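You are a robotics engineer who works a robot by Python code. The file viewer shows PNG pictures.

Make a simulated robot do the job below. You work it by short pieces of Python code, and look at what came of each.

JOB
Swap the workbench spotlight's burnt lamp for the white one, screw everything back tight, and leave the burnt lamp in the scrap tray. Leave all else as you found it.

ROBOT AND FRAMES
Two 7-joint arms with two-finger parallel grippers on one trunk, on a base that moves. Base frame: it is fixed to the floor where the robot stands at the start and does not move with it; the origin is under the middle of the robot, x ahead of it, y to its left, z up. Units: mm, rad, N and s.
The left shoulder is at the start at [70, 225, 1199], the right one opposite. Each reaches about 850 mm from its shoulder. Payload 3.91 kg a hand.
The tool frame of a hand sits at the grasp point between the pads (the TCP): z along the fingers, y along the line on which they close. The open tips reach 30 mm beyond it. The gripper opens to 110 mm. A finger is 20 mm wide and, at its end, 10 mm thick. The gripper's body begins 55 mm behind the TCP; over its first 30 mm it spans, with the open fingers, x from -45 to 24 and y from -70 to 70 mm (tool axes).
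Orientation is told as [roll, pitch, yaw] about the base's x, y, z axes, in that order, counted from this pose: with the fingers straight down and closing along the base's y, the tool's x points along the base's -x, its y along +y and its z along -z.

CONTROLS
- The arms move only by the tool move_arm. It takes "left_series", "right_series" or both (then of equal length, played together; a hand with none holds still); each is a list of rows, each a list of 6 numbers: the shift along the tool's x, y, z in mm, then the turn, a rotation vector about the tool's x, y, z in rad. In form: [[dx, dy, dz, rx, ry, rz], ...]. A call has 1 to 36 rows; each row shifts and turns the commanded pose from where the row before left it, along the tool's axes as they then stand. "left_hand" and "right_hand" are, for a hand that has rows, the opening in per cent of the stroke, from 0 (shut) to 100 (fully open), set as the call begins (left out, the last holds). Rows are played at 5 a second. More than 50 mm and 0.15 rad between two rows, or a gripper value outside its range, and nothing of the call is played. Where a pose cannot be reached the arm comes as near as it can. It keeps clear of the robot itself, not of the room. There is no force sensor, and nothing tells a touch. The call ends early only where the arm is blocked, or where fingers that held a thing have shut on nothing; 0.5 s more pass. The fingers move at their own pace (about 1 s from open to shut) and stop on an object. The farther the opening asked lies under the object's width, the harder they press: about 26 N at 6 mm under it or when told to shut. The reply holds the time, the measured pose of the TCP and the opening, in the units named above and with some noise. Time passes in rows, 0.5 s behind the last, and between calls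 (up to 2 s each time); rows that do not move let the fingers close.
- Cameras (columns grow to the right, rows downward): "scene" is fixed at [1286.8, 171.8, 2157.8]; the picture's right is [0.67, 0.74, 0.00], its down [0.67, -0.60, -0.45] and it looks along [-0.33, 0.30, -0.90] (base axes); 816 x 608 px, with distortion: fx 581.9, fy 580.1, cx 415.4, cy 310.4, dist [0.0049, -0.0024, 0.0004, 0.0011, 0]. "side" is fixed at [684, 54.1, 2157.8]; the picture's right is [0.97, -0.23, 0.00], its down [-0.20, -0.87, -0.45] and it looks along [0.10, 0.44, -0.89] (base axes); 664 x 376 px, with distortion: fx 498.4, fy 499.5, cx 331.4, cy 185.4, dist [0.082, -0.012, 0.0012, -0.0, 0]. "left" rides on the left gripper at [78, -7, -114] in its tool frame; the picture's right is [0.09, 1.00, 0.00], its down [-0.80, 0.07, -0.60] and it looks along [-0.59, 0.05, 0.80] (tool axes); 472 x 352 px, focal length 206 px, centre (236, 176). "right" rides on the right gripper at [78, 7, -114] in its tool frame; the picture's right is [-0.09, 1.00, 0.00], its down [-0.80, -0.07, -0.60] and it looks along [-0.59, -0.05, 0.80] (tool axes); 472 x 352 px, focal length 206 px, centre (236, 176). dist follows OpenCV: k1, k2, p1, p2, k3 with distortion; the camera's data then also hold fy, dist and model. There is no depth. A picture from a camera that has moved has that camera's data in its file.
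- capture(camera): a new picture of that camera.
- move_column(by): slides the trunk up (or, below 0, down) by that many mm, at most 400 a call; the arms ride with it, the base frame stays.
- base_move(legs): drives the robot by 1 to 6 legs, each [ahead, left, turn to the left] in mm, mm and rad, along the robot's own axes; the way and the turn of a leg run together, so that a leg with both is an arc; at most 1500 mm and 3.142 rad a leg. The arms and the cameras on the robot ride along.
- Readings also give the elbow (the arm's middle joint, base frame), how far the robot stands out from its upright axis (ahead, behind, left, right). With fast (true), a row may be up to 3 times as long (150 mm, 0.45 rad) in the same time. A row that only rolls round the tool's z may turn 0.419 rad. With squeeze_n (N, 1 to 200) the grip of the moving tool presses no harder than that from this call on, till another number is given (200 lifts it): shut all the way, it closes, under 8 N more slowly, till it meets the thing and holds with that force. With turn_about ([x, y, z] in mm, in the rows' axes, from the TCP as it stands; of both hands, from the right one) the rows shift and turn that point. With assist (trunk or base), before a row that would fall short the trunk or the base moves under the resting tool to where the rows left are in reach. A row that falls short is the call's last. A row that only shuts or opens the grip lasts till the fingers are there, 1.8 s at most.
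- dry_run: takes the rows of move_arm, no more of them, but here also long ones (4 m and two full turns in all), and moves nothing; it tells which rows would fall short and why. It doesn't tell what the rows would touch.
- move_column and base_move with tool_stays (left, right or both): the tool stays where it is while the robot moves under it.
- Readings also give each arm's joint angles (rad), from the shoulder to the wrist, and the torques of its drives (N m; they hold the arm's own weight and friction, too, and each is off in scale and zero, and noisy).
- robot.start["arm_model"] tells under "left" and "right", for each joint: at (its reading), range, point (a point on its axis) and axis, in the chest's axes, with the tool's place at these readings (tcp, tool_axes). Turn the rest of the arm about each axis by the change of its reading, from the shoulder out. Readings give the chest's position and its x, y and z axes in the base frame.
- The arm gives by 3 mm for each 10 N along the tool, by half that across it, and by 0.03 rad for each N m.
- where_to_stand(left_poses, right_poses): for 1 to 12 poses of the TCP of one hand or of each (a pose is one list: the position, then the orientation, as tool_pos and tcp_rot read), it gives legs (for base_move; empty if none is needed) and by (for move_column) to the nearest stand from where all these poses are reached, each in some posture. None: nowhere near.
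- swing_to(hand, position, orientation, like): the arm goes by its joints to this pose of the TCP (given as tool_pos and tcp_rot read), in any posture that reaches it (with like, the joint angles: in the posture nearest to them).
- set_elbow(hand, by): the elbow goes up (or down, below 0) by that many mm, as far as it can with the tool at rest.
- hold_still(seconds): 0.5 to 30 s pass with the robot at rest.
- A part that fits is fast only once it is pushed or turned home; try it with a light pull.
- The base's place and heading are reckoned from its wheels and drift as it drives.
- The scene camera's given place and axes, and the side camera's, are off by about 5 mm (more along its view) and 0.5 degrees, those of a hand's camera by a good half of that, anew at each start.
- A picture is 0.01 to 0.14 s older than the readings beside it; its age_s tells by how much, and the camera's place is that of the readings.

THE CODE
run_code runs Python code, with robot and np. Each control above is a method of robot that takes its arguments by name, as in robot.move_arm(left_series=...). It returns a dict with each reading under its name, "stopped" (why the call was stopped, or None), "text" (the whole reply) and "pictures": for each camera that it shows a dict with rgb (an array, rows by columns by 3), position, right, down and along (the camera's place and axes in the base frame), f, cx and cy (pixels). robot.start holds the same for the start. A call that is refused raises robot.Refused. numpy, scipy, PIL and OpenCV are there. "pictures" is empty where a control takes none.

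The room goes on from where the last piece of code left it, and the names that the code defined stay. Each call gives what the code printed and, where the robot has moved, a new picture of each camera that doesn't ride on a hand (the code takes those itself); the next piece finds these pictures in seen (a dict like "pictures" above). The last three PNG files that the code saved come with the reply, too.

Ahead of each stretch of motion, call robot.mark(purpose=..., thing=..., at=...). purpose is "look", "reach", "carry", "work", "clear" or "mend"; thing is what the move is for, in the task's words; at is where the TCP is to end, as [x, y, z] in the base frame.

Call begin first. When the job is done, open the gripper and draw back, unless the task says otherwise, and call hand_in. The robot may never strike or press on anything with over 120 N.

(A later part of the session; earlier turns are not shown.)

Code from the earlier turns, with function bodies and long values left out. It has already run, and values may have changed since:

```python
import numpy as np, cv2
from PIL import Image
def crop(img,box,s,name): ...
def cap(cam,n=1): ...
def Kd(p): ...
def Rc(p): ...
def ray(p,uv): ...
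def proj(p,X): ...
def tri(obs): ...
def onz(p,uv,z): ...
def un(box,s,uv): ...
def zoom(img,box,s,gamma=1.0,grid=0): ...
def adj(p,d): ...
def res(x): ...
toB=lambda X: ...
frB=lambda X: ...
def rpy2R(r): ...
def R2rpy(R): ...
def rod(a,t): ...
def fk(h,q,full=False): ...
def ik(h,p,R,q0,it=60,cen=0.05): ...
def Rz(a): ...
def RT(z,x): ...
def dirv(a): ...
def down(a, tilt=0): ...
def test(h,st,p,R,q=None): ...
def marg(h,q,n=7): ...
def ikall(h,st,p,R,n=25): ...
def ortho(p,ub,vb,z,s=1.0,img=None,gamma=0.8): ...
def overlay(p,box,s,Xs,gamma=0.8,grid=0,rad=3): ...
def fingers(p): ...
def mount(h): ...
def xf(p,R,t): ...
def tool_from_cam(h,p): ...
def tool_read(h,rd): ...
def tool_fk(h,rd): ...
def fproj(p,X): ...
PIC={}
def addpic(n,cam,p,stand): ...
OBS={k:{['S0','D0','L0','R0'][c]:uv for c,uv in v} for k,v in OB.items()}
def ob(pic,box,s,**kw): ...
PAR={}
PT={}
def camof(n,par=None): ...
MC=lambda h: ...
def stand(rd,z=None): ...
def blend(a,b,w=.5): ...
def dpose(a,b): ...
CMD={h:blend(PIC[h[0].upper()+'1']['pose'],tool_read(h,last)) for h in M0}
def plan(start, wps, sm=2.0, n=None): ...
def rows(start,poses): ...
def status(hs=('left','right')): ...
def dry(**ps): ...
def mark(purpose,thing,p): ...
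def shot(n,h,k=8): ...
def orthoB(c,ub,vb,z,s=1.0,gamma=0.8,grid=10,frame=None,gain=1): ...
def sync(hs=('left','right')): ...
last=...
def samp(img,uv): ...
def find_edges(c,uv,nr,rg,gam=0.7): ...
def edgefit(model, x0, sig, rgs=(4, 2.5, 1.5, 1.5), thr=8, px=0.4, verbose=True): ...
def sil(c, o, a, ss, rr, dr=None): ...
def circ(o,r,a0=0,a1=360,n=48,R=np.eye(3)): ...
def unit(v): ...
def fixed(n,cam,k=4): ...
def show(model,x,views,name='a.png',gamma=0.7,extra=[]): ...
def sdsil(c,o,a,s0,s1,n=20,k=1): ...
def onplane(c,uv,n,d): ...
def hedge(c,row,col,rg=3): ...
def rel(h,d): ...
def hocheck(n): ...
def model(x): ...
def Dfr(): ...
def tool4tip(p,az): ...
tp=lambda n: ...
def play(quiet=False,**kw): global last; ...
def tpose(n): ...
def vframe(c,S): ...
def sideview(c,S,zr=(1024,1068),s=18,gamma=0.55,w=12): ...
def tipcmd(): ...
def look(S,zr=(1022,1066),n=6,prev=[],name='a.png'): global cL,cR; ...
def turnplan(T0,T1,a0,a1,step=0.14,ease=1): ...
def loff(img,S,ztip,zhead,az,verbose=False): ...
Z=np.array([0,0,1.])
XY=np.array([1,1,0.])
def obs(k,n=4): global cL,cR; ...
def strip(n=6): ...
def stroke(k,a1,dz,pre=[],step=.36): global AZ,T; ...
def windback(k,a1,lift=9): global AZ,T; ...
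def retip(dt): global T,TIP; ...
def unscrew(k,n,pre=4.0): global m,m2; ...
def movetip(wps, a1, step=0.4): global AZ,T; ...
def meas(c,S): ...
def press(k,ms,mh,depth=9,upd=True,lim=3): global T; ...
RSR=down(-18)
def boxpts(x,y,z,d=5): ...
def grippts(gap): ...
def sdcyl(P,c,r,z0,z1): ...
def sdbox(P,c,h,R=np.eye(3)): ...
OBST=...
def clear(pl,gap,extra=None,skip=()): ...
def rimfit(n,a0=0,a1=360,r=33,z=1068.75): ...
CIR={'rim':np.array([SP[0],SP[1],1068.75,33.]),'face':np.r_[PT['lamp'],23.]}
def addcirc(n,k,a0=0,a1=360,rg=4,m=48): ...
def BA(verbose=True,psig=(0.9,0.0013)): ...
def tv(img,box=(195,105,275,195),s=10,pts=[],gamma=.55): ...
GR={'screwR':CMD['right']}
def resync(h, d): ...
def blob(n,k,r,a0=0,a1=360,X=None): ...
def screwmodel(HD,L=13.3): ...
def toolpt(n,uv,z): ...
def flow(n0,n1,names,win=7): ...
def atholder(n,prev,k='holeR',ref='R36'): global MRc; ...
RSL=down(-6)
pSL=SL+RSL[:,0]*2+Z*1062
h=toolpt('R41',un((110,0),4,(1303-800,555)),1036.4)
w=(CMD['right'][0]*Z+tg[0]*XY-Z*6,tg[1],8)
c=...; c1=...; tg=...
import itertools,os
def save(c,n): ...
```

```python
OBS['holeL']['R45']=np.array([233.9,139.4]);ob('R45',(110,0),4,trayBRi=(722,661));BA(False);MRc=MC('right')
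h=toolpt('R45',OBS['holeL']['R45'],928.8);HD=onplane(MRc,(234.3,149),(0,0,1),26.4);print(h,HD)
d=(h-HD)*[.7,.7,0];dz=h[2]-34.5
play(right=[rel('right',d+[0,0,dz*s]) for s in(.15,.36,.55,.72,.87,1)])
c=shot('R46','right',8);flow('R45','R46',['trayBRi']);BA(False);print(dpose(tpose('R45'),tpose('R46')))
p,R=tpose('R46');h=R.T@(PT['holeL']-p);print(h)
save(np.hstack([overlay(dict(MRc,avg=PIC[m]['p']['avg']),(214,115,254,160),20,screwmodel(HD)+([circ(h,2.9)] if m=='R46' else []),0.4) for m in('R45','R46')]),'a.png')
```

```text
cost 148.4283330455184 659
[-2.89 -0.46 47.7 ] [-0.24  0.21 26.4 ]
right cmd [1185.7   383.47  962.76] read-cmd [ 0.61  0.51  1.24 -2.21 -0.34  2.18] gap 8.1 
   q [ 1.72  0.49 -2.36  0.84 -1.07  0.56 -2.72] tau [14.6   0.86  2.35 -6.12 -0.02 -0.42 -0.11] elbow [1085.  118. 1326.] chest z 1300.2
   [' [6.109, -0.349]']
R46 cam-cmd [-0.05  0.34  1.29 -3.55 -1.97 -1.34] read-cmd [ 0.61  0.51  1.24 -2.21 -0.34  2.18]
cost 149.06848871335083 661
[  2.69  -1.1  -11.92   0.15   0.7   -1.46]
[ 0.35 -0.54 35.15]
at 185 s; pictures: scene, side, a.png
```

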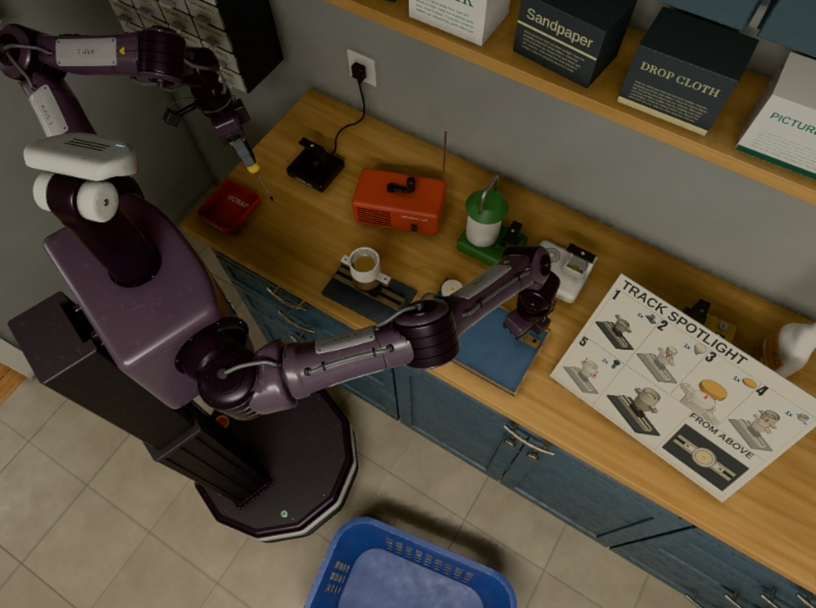

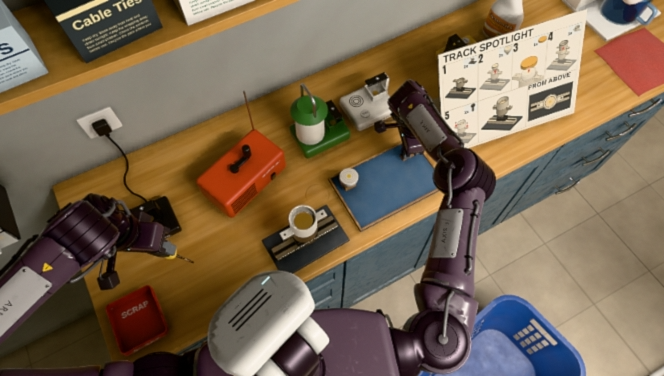

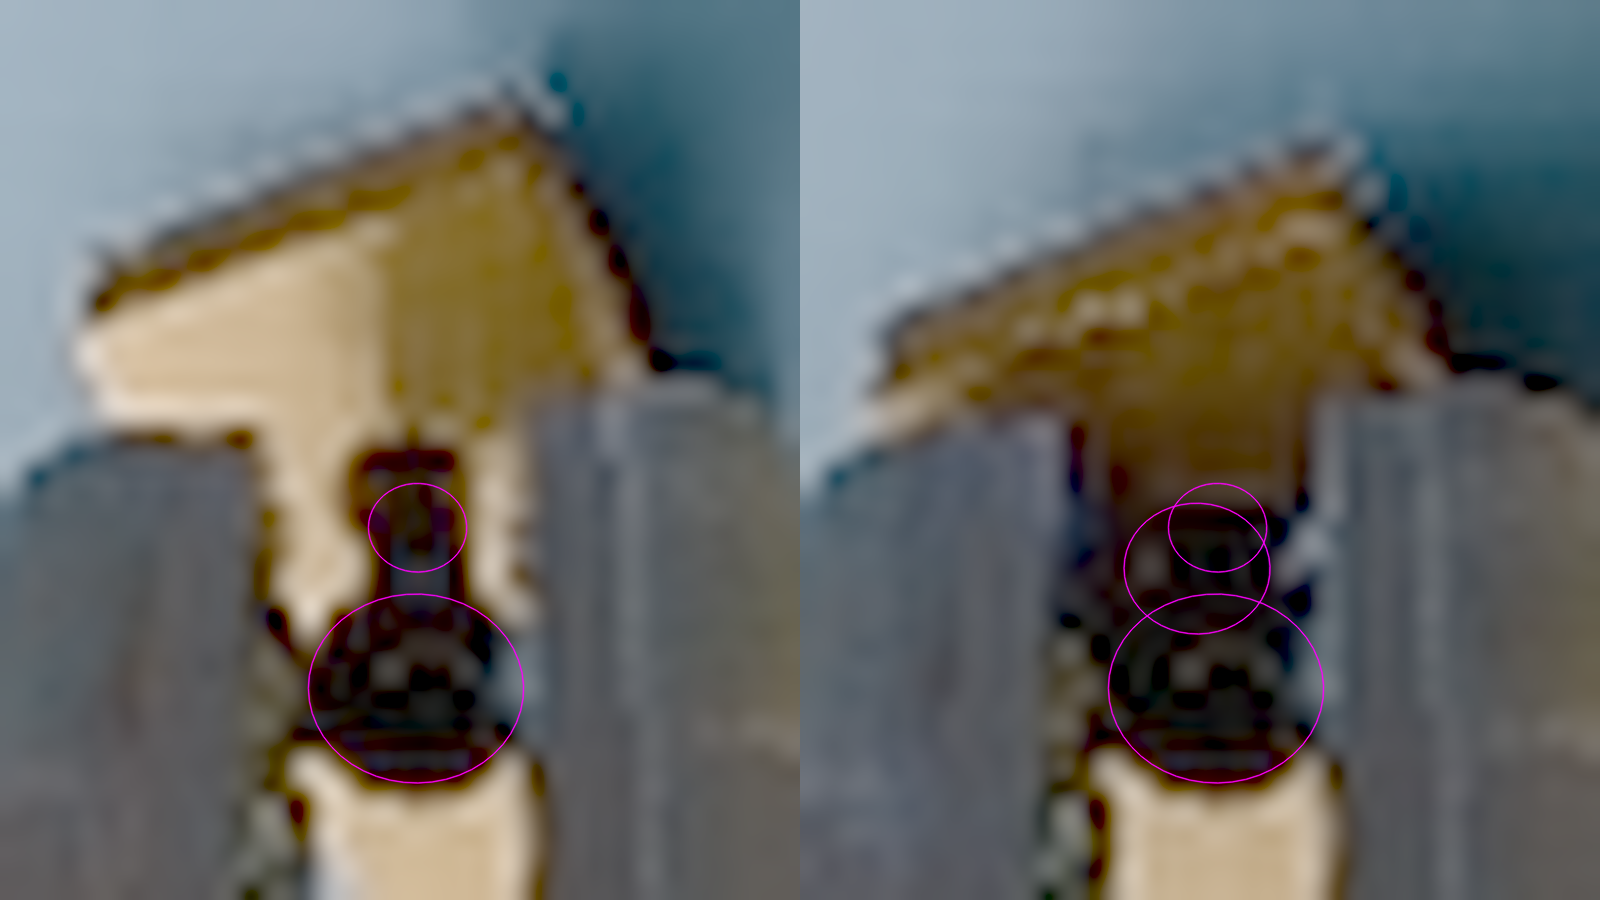

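```python
play(right=[rel('right',[.2,-.3,2.0])]);GR['holeL']=CMD['right']
mark('clear','left screw',CMD['right'][0]+Z*30)
play(right=[CMD['right']],right_gap=15,quiet=True)
c0=shot('R47','right',8)
RHD=down(2);SP=CIR['rim'][:3]*XY;pH=SP+Z*1070
play(right=plan(CMD['right'],[(CMD['right'][0]+Z*24,None,12)],sm=1),quiet=True)
c1=shot('R48','right',8)
pl=plan(CMD['right'],[((1080,360,1065),None),((890,305,1125),RHD),(pH+[0,1,46],RHD,25)])
clear(pl,84);d=dry(right=pl);mark('reach','hood',pH)
play(right=pl,right_gap=84,squeeze_n=200)
c=shot('R49','right',12)
save(np.hstack([overlay(c,(110,0,350,225),4,list(PT.values())+[circ(CIR['rim'][:3],33)],grid=10),tv(c0['avg'],(210,110,260,200)),tv(c1['avg'],(210,110,260,200))]),'a.png')
```

```text
right cmd [1185.41  383.25  960.76] read-cmd [ 0.87  0.64  3.24 -0.31 -0.95  2.18] gap 8.1 
   q [ 1.71  0.49 -2.36  0.84 -1.07  0.56 -2.72] tau [12.87  0.34  1.7  -5.4  -0.11 -0.44 -0.09] elbow [1086.  116. 1325.] chest z 1298.7
   [' [6.109, -0.349]']
R47 cam-cmd [ 1.79 -0.88  0.45 -3.29 -2.84  0.05] read-cmd [ 1.91 -0.08  0.74 -2.21 -0.34  2.18]
R48 cam-cmd [ 0.28  0.78  0.68 -0.99 -1.46  0.73] read-cmd [ 0.92  0.11 -0.36 -0.31 -0.95  2.18]
clear {'hood': (18.8, 12)}
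dry 13 every row is in reach
right cmd [ 823.22  300.13 1116.  ] read-cmd [ 0.46 -3.45 -1.   -1.96 -1.07  5.11] gap 84.1 
   q [ 2.17  0.34 -1.98  1.9  -1.21  0.47 -1.99] tau [11.28  2.83  4.15 -5.45 -0.12 -0.23 -0.14] elbow [1034.  105. 1454.] chest z 1298.5
   [' [5.061, -1.047]']
R49 cam-cmd [-0.92 -3.39 -1.98 -2.49 -0.07  4.34] read-cmd [ 0.46 -3.45 -1.   -1.96 -1.07  5.11]
at 191 s; pictures: scene, side, a.png
```

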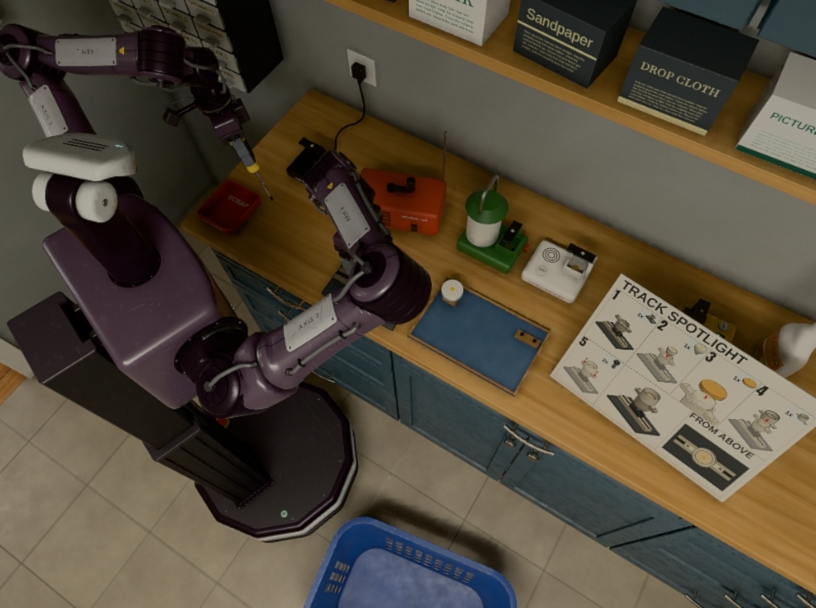

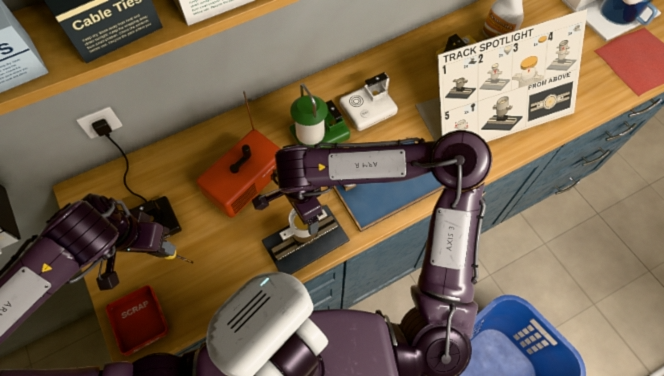

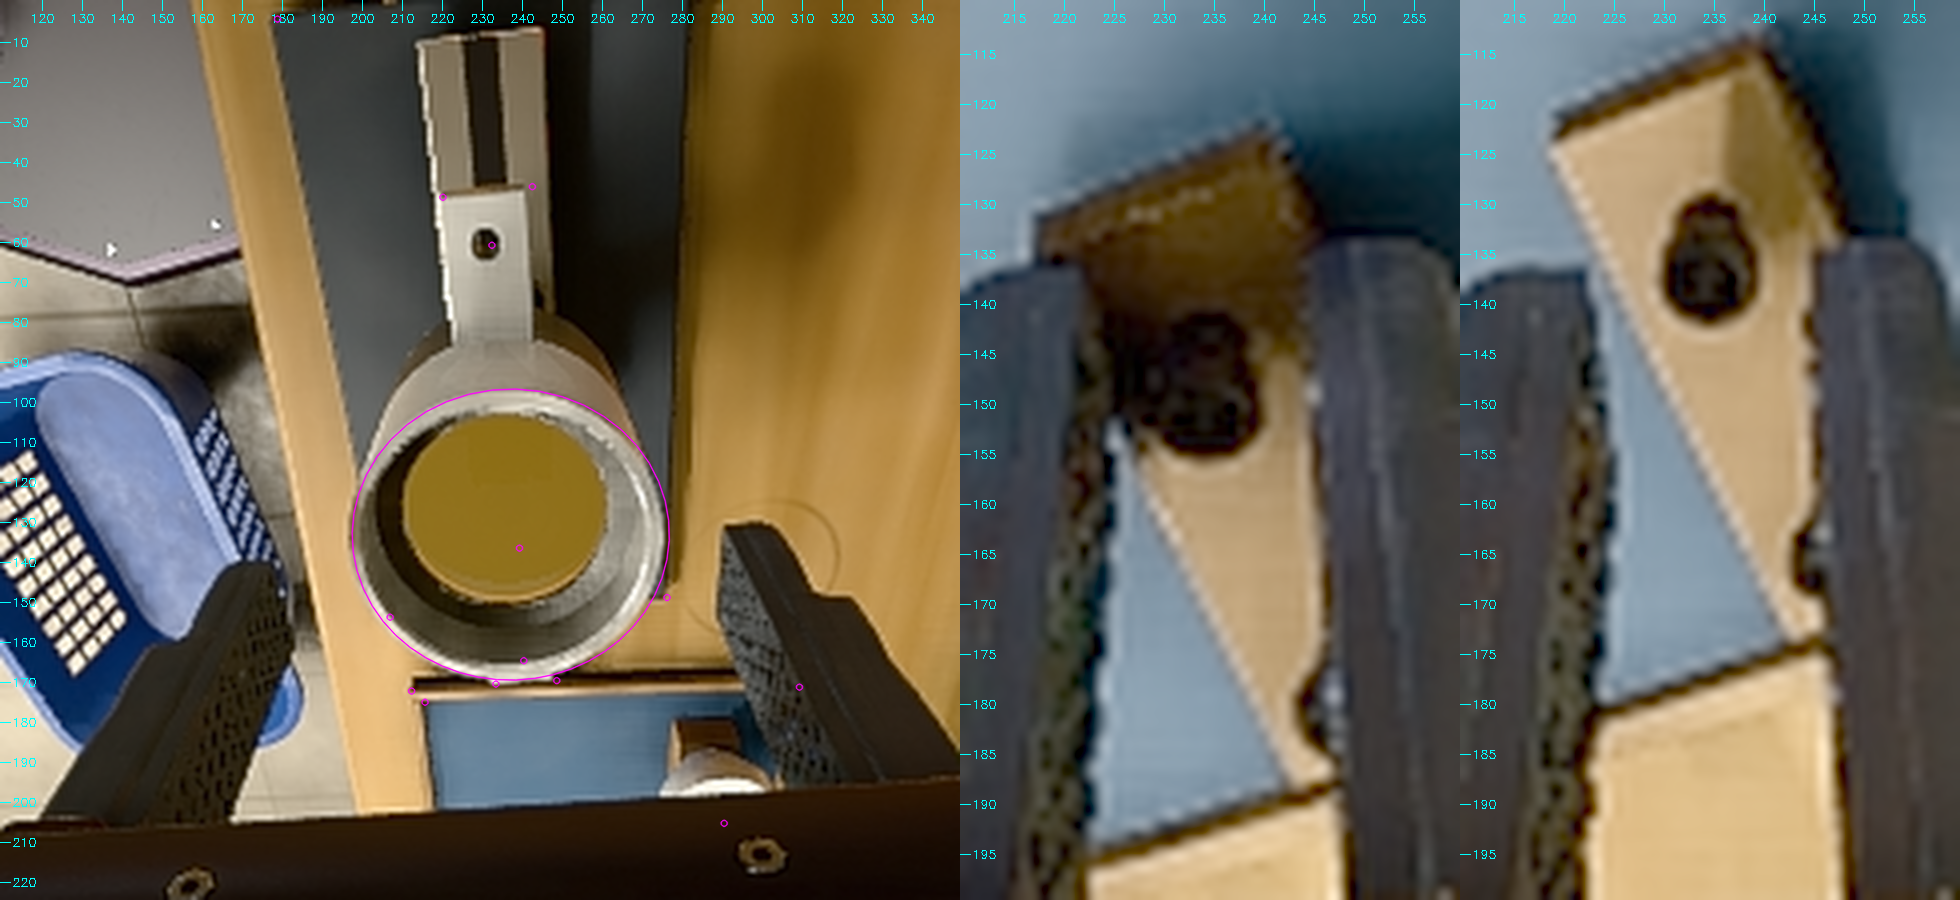

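```python
x,md,c=rimfit('R49',-100,100);p,R=PIC['R49']['pose'];h=R.T@(x-p);print(h)
tg=rel('right',h-[0,0,1.5]);w=(CMD['right'][0]*Z+tg[0]*XY-Z*12,tg[1],15)
play(right=plan(CMD['right'],[w,tg+(15,)],sm=1.5))
c0=shot('R50','right',12);x,md,c=rimfit('R50',-100,-60);
def toolcirc(img,x0,r,arcs,sig=(3,3,3)):
    c=dict(MRc,avg=img);md=lambda x:[(c,circ(x[:3],r,a,b,30)) for a,b in arcs];return edgefit(md,x0,sig,rgs=(3,2,1.2,1.2))
x=toolcirc(c0['avg'],[0,0,1.5],33,[(70,125),(-125,-70)],(2,3,1))
save(tv(c0['avg'],(150,0,320,215),5,[circ(x,33)],.8),'a.png')
```

```text
R49 fit [ 827.18  299.44 1061.02] sd [0.44 0.08 0.5 ] mad px 0.25
[-4.27  2.68 53.48]
right cmd [ 827.39  302.96 1064.02] read-cmd [ 2.51 -3.23 -0.62 -2.96 -1.11  5.11] gap 84.1 
   q [ 2.07  0.33 -2.04  1.89 -1.14  0.35 -1.99] tau [11.65  2.2   4.58 -4.24 -0.02 -0.35 -0.13] elbow [1038.  119. 1430.] chest z 1298.5
   [' [5.061, -1.222]']
R50 cam-cmd [ 0.15 -2.18 -2.28 -1.93 -0.34  5.59] read-cmd [ 2.51 -3.23 -0.62 -2.96 -1.11  5.11]
R50 fit [ 823.87  298.74 1065.44] sd [2.7  1.38 3.77] mad px 0.17
fit [2.46 0.16 0.55] sd [0.24 0.06 0.18] mad px 0.12
at 193 s; pictures: scene, side, a.png
```

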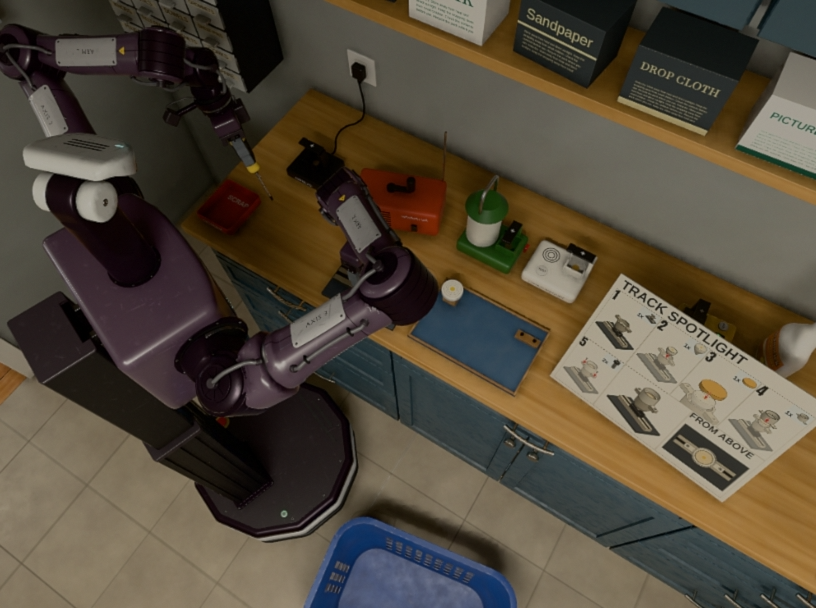

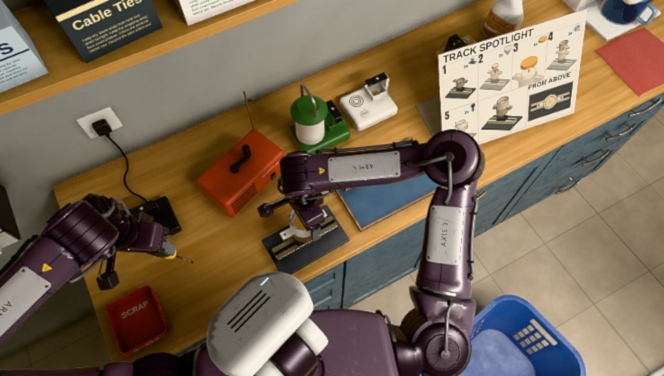

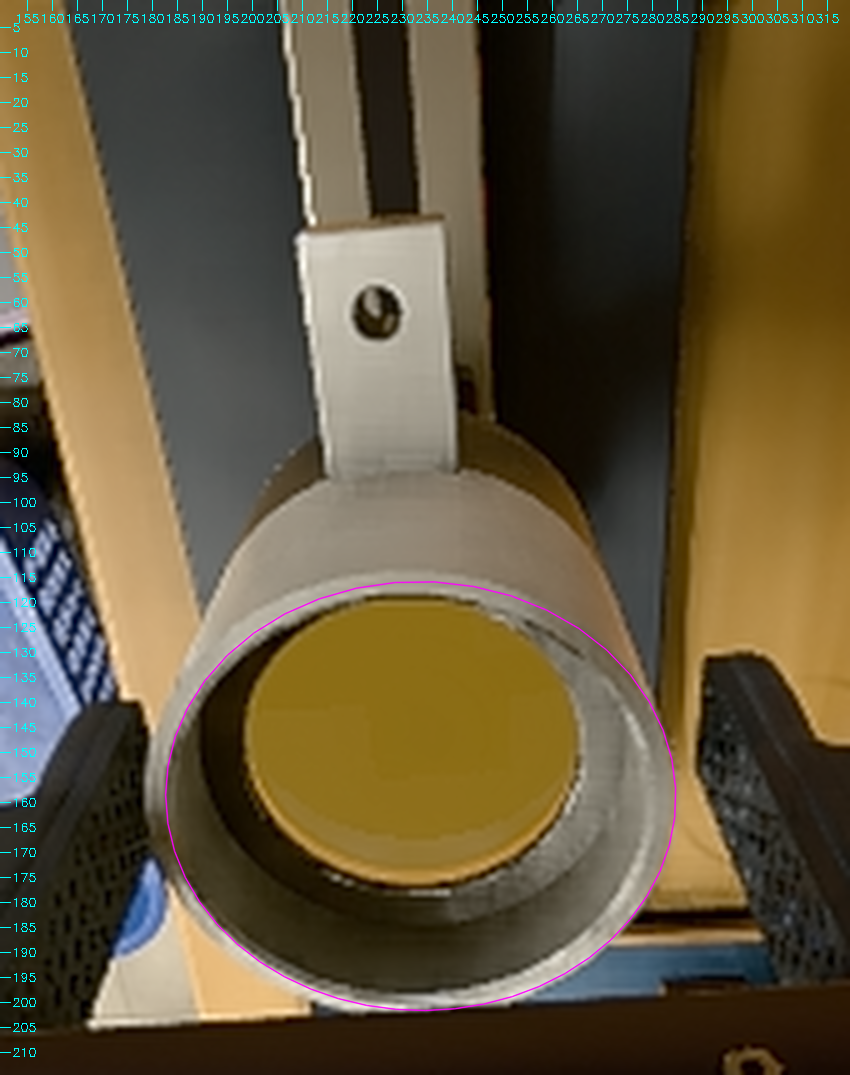

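```python
x=toolcirc(c0['avg'],[5.5,-1.2,-6],33,[(75,140),(-140,-75)],(2,2,2))
save(tv(c0['avg'],(150,0,320,215),5,[circ(x,33),circ(x+[51.7,0,37.7],3)],.8),'a.png')
```

```text
fit [ 5.45 -0.84 -3.87] sd [0.26 0.06 0.2 ] mad px 0.09
at 193 s; pictures: a.png
```

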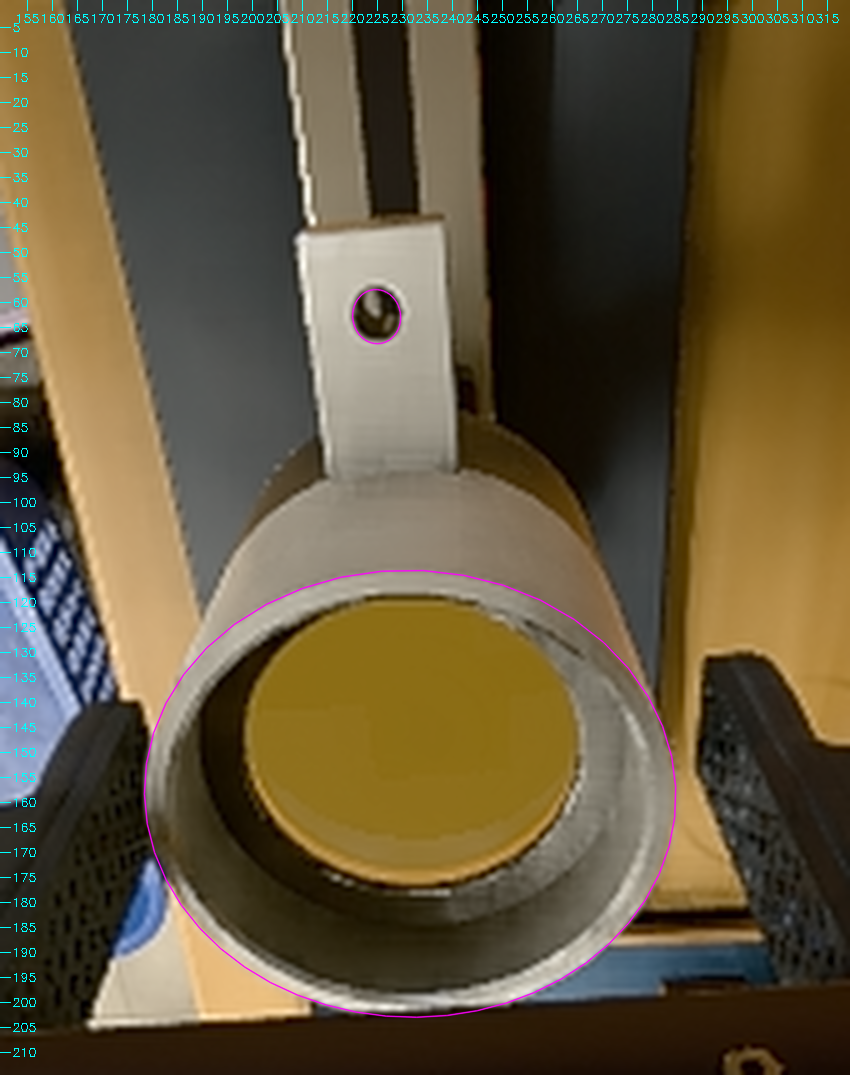

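```python
tg=rel('right',[3.5,-.7,-2])
play(right=[tg]*5,right_gap=0,squeeze_n=16)
GR['hood']=CMD['right'];c0=shot('R51','right',12)
if 62<last['right_finger_gap']<68:
    mark('carry','hood',(1125,318,957))
    play(right=plan(CMD['right'],[(CMD['right'][0]+Z*10,None,4),(CMD['right'][0]+Z*36,None,9)],sm=1.5))
    c1=shot('R52','right',12)
    save(np.hstack([tv(c0['avg'],(150,0,320,215),5,[],.8),tv(c1['avg'],(150,0,320,215),5,[],.8)]),'a.png')
    cL=shot('L52','left',6);save(zoom(cL['avg'],(0,0,300,220),5,.7),'b.png')
```

```text
right cmd [ 823.92  302.14 1066.02] read-cmd [ 1.86 -2.96  1.68 -2.04  0.92  5.12] gap 64.1 
   q [ 2.08  0.33 -2.03  1.89 -1.15  0.36 -1.98] tau [11.05  2.43  4.04 -4.02 -0.08 -0.2  -0.16] elbow [1032.  121. 1430.] chest z 1298.6
   [' [5.061, -1.222]']
R51 cam-cmd [-0.03 -2.14 -0.62 -0.32  0.03  4.98] read-cmd [ 1.86 -2.96  1.68 -2.04  0.92  5.12]
right cmd [ 823.92  302.14 1102.02] read-cmd [ 1.82 -0.96  1.28 -2.96 -1.11  5.11] gap 64.1 
   q [ 2.14  0.34 -1.99  1.89 -1.2   0.44 -2.  ] tau [11.27  2.49  4.63 -4.97 -0.06 -0.3  -0.1 ] elbow [1036.  110. 1446.] chest z 1298.5
   [' [5.061, -1.047]']
R52 cam-cmd [ 0.34 -1.25  0.49 -3.18  0.06  4.58] read-cmd [ 1.82 -0.96  1.28 -2.96 -1.11  5.11]
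L52 cam-cmd [-0.56  0.41 -0.96 -3.58  0.27  0.44] read-cmd [-0.66  0.42 -0.01 -5.59 -0.87  0.16]
at 196 s; pictures: scene, side, a.png, b.png
```

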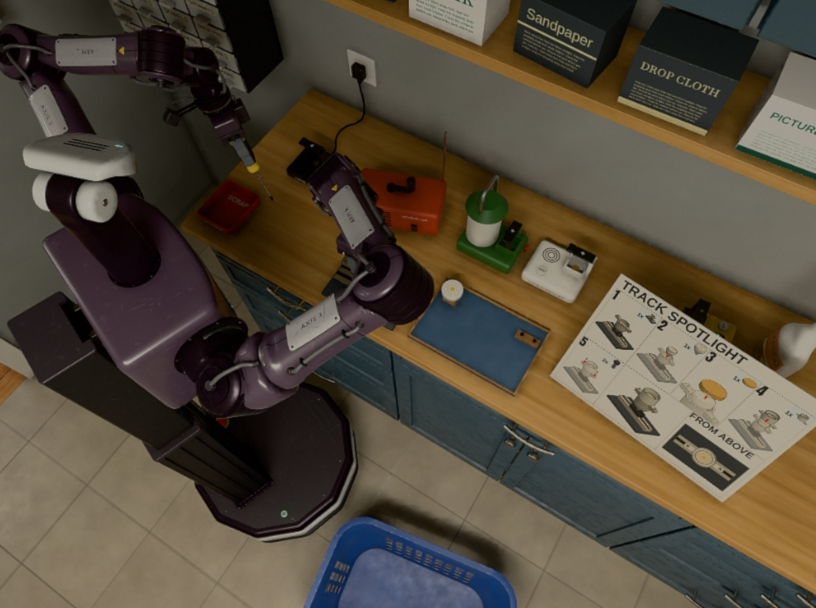

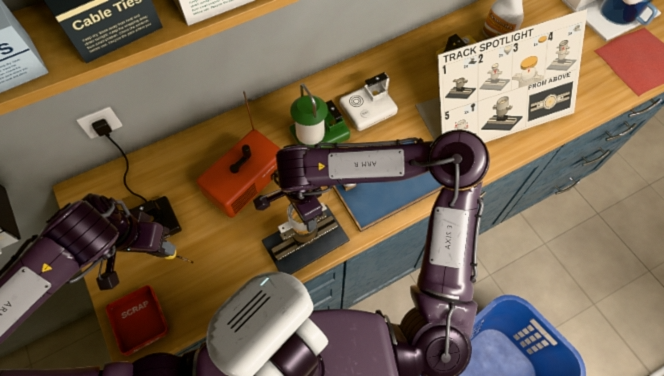

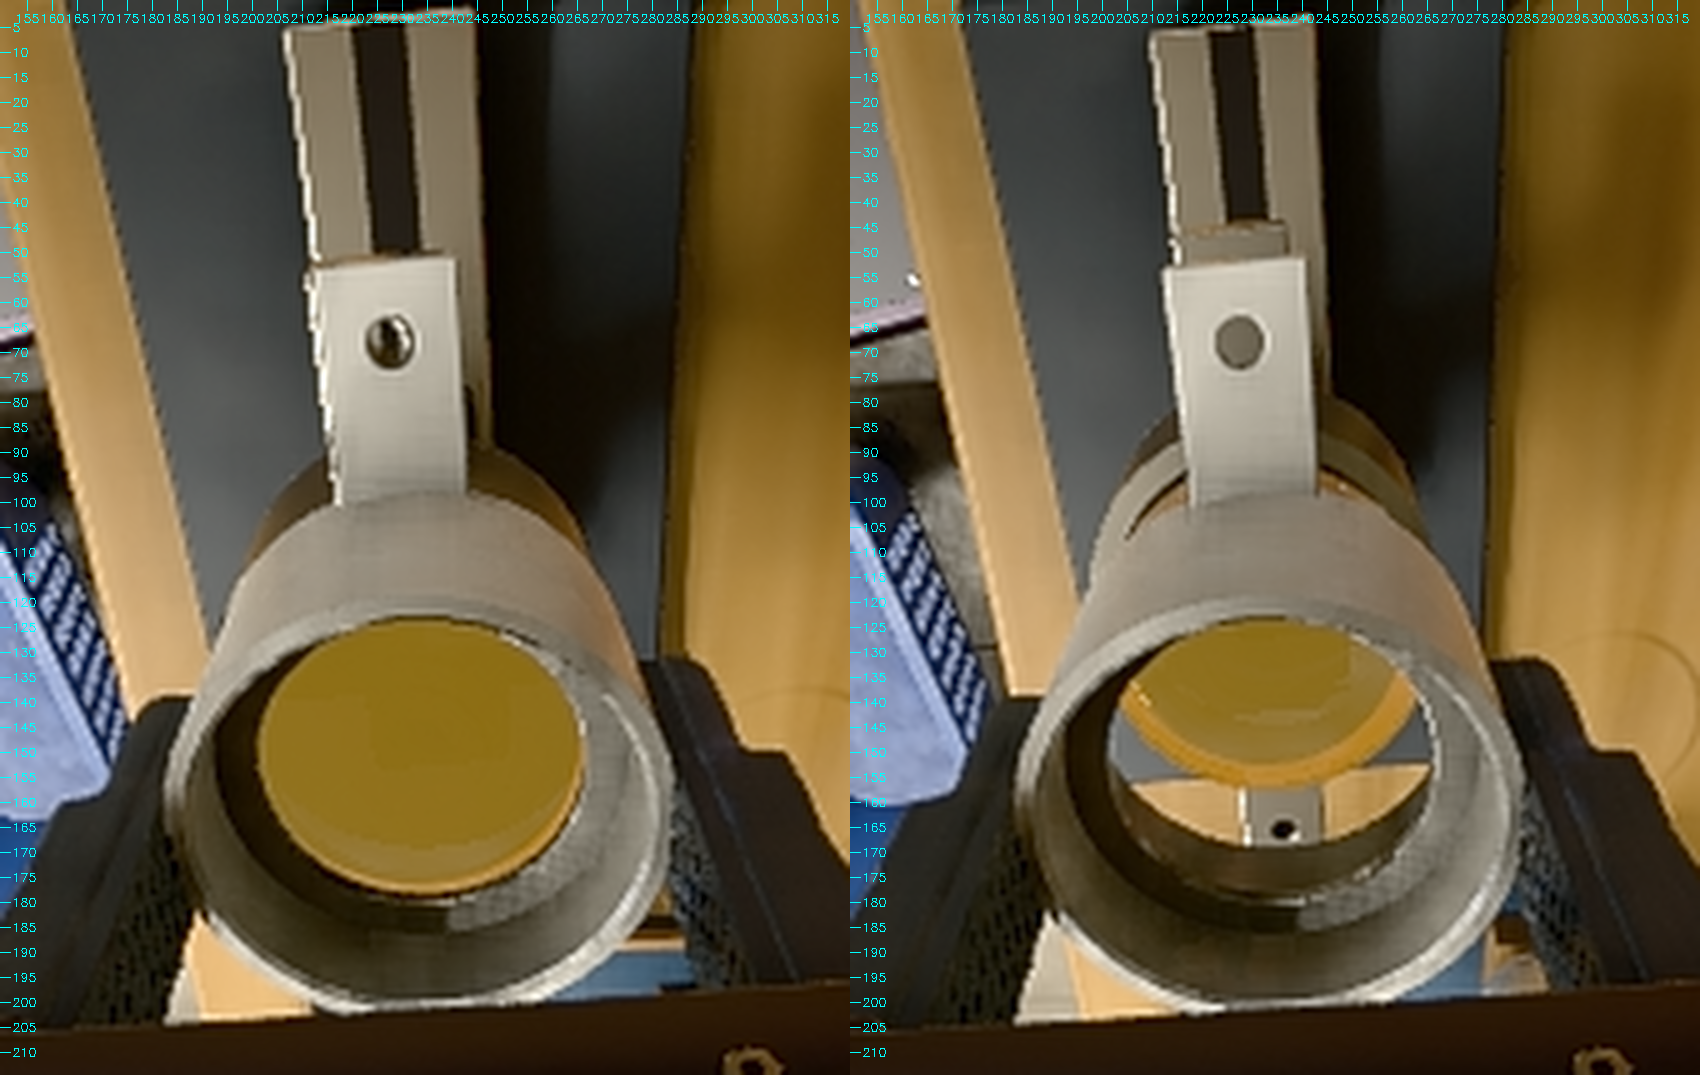

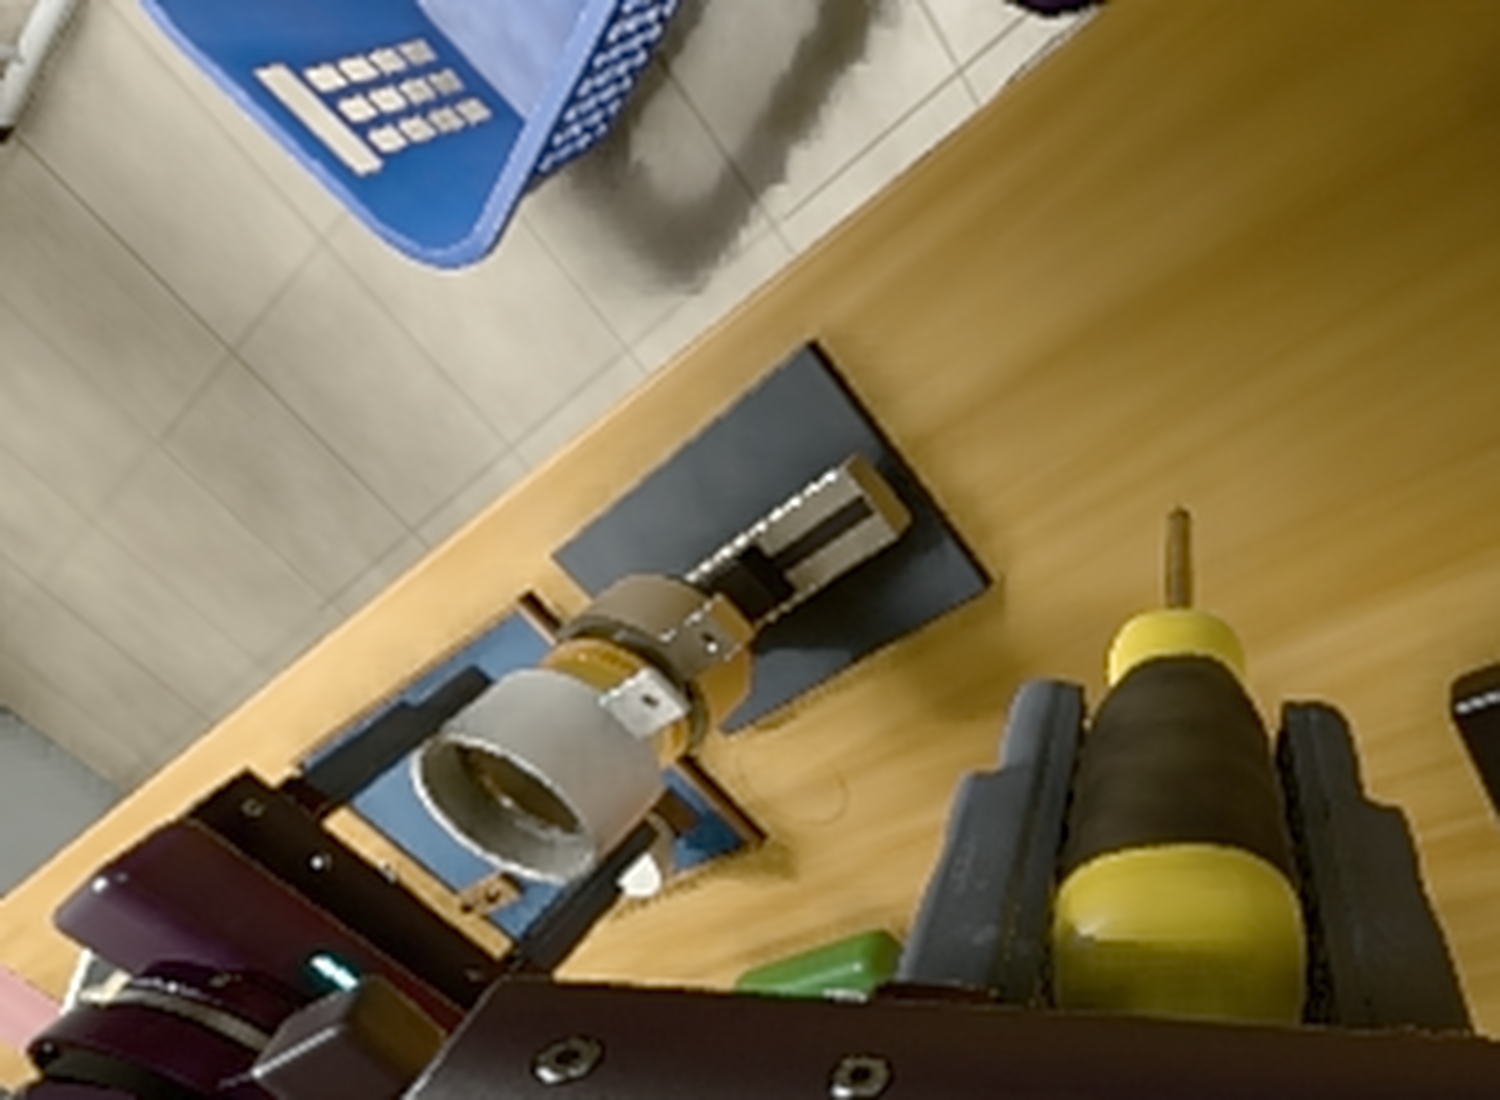

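```python
ims=[]
for n in('R45','R48','R47'):
    Fq=(np.array([1174.3,384,0]),np.array([[0,-1,0],[0,0,1],[-1,0,0.]]).T);ims.append(orthoB(camof(n),(-20,20),(905,940),0,12,.6,5,Fq))
top=orthoB(camof('R36'),(1165,1205),(366,401),928.8,12,.7,5)
r1=np.hstack(ims+[top])
r2=np.hstack([orthoB(camof(n),(975,1025),(360,405),917,9.6,.6,5) for n in('R30','R31','R2','R49')])
save(np.vstack([r1,r2[:,:r1.shape[1]]]),'a.png')
```

```text
at 196 s; pictures: a.png
```

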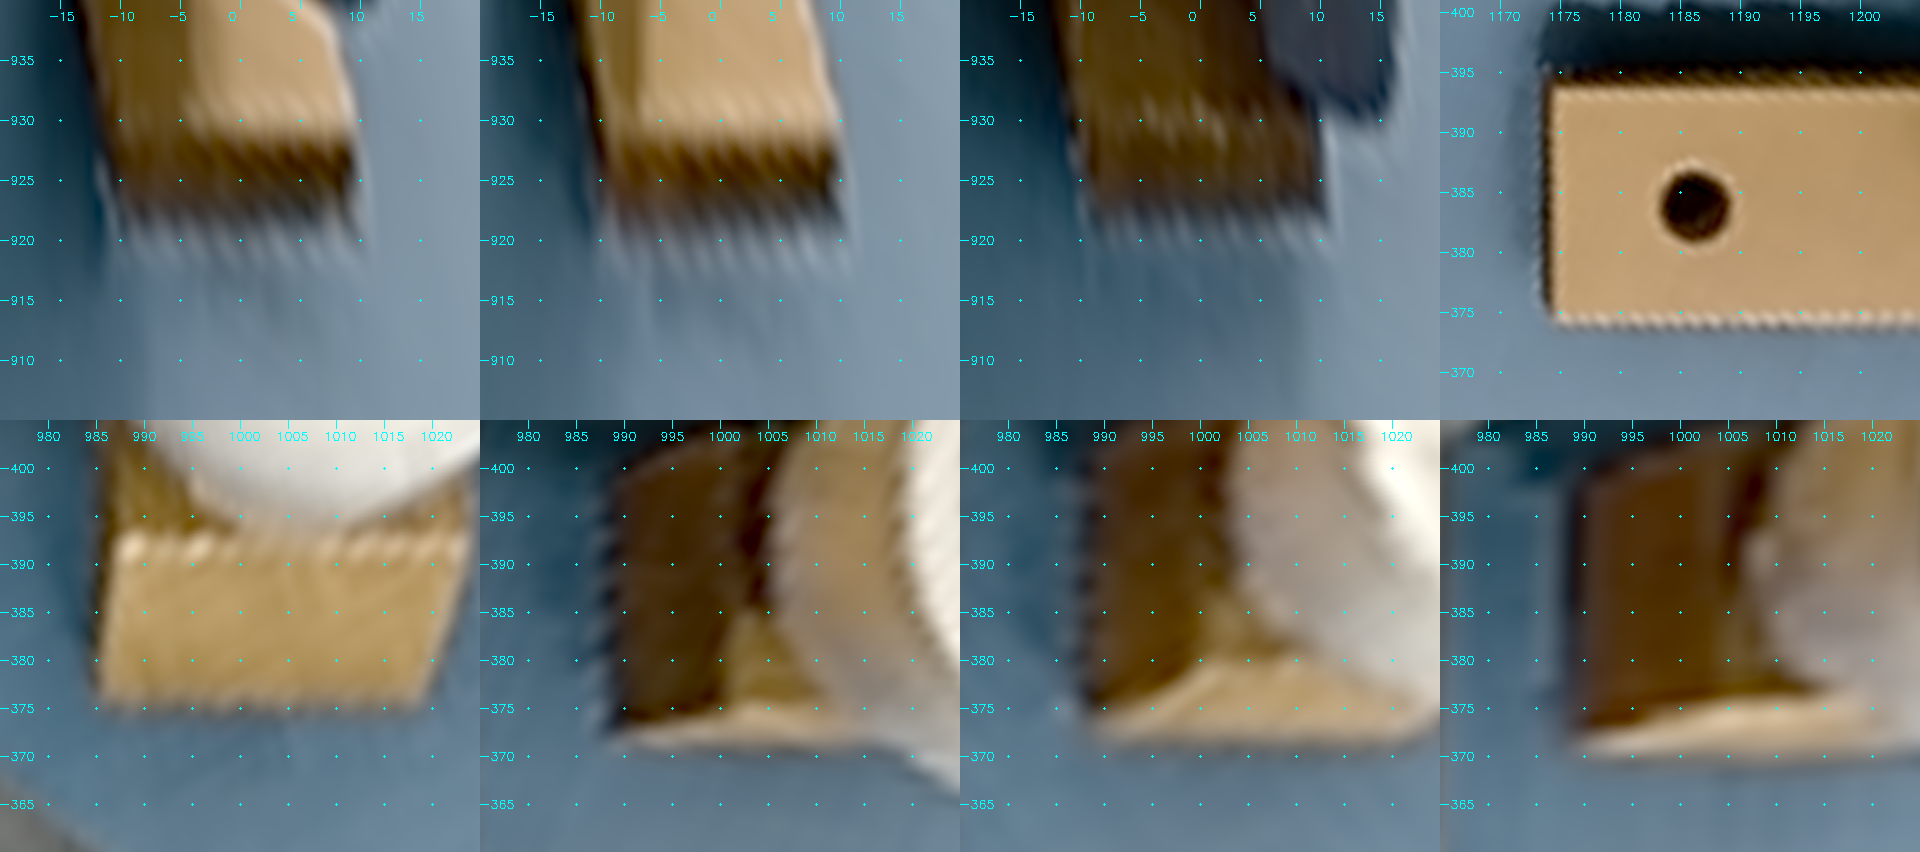

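```python
ZF=921.3
OBST['bench']=lambda P:sdbox(P,np.array([1200,500,862]),[910,290,52]);OBST['tray']=lambda P:sdbox(P,np.array([1101,340,915]),[138,91,6.3])
HOODO=OBST['hood'];OBST['hood']=lambda P:sdcyl(P,SP,26,1027,1052)
pHP=np.array([1125,318,ZF+39.5-.6])
hp=np.vstack([circ([1,0,39.5],33),boxpts((-61,63),(-9,9),(36,39.5))])
pl=plan(CMD['right'],[(CMD['right'][0]+[20,0,10],None,15),((950,306,1105),None),(pHP+[-25,0,60],None),(pHP+Z*10,None,20),(pHP,None,4)])
clear(pl,66,hp);dry(right=pl)
play(right=pl)
c=shot('R53','right',8);save(np.hstack([tv(c1['avg'],(150,0,320,215),5,[],.8),tv(c['avg'],(150,0,320,215),5,[],.8)]),'a.png')
```

```text
clear {'body': (37.3, 0), 'hood': (12.3, 0), 'ears': (31.7, 4), 'bench': (6.7, 15), 'tray': (-0.6, 15)}
dry 16 every row is in reach
right cmd [1125.   318.   960.2] read-cmd [ 0.97  0.31  1.4  -3.04  0.89  5.12] gap 64.1 
   q [ 1.87  0.73 -2.33  1.42 -1.05  0.3  -2.84] tau [13.73 -0.59  4.4  -3.64 -0.1  -0.31 -0.07] elbow [1130.   55. 1356.] chest z 1298.5
   [' [5.934, -0.175]']
R53 cam-cmd [ 0.07 -0.26  0.72 -3.12 -0.05  2.94] read-cmd [ 0.97  0.31  1.4  -3.04  0.89  5.12]
at 200 s; pictures: scene, side, a.png
```

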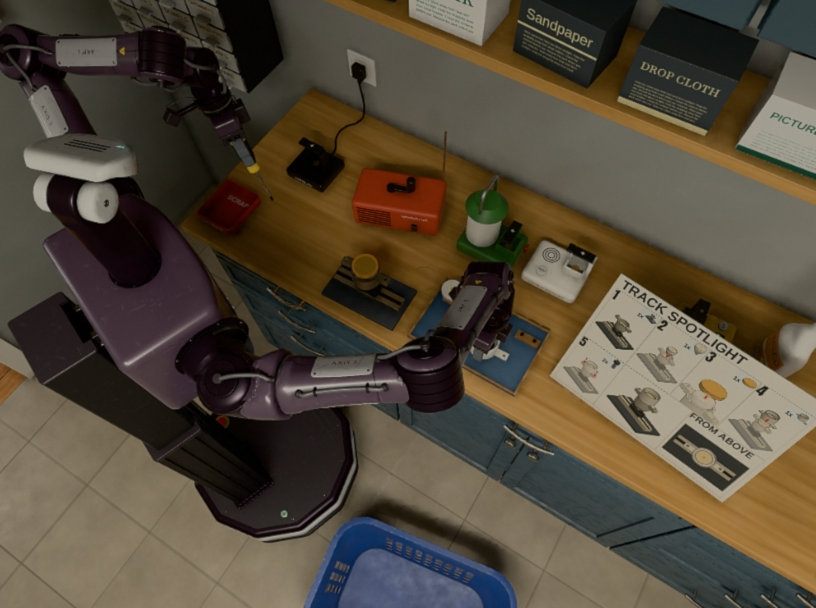

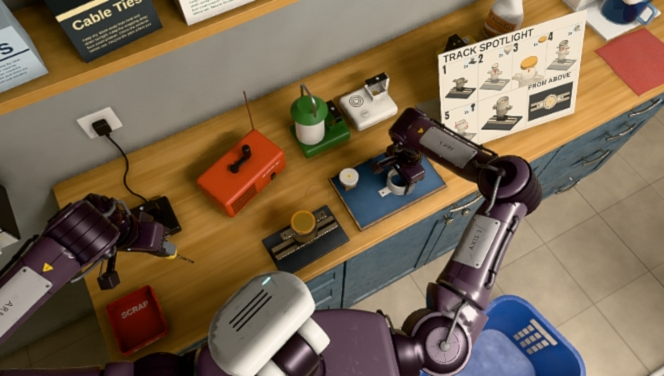

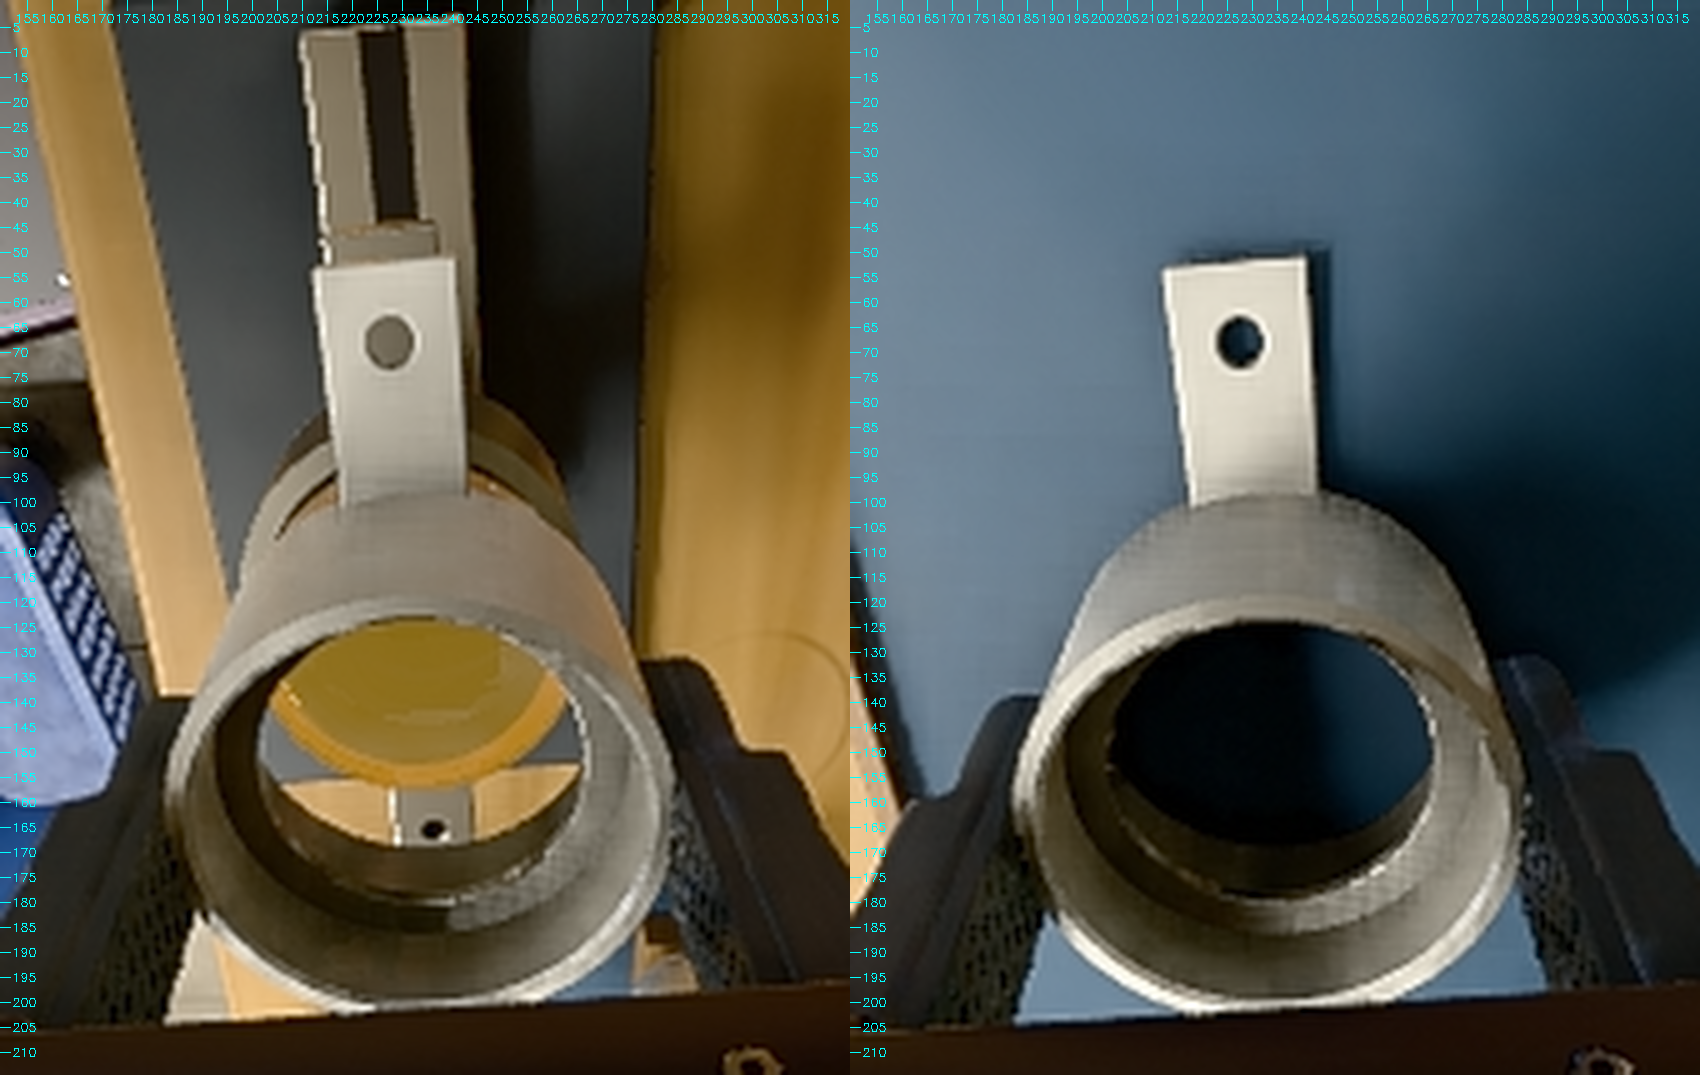

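```python
GR['hoodpark']=CMD['right'];mark('clear','hood',CMD['right'][0]+Z*45)
play(right=[CMD['right']],right_gap=78,quiet=True)
c0=shot('R54','right',8)
pF=SP+[-0.5,2.3,1100]
pl=plan(CMD['right'],[(CMD['right'][0]+Z*48,None,20),((940,305,1105),None),(pF+[15,0,6],None),(pF,None,15)])
OBST['hoodp']=lambda P:sdcyl(P,pHP,33,921,963)
clear(pl,78);mark('reach','filter',SP+Z*1072)
play(right=pl)
c=shot('R55','right',12);cL=shot('L55','left',12)
save(np.hstack([overlay(c,(150,0,320,215),5,[PT['screwL']-Z*6,PT['screwR']-Z*6,circ(SP+Z*1027,32.5)],grid=10),overlay(cL,(85,100,165,200),10,[PT['screwL']-Z*6,circ(SP+Z*1027,32.5)],grid=10)[:1000].repeat(1,0) if False else np.pad(overlay(cL,(85,100,165,200),10,[PT['screwL']-Z*6],grid=10),((0,75),(0,0),(0,0)))]),'a.png')
print(np.abs(c0['avg']-PIC['R53']['p']['avg'])[50:100,205:250].mean())
```

```text
R54 cam-cmd [-0.38  0.58  0.55 -4.68  0.93  4.04] read-cmd [-0.68  0.7   0.9  -3.04  0.89  5.12]
clear {'hood': (20.9, 12), 'bench': (21.7, 0), 'tray': (14.4, 0), 'hoodp': (6.0, 1)}
right cmd [ 822.72  301.43 1100.  ] read-cmd [ 2.12 -2.59  0.4   4.07 -1.85  3.12] gap 78.3 
   q [ 2.11  0.35 -1.96  1.89 -1.23  0.41 -2.  ] tau [11.5   2.66  4.78 -4.28 -0.17 -0.2  -0.15] elbow [1038.  109. 1437.] chest z 1298.5
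   [' [5.061, -1.047]']
R55 cam-cmd [ 0.43 -2.41 -0.19  2.93 -0.32  3.31] read-cmd [ 2.12 -2.59  0.4   4.07 -1.85  3.12]
L55 cam-cmd [-0.68  0.35 -0.95 -3.53  0.22  0.52] read-cmd [-0.34  0.12  0.59 -5.59 -0.87  0.16]
5.857611
at 205 s; pictures: scene, side, a.png
```

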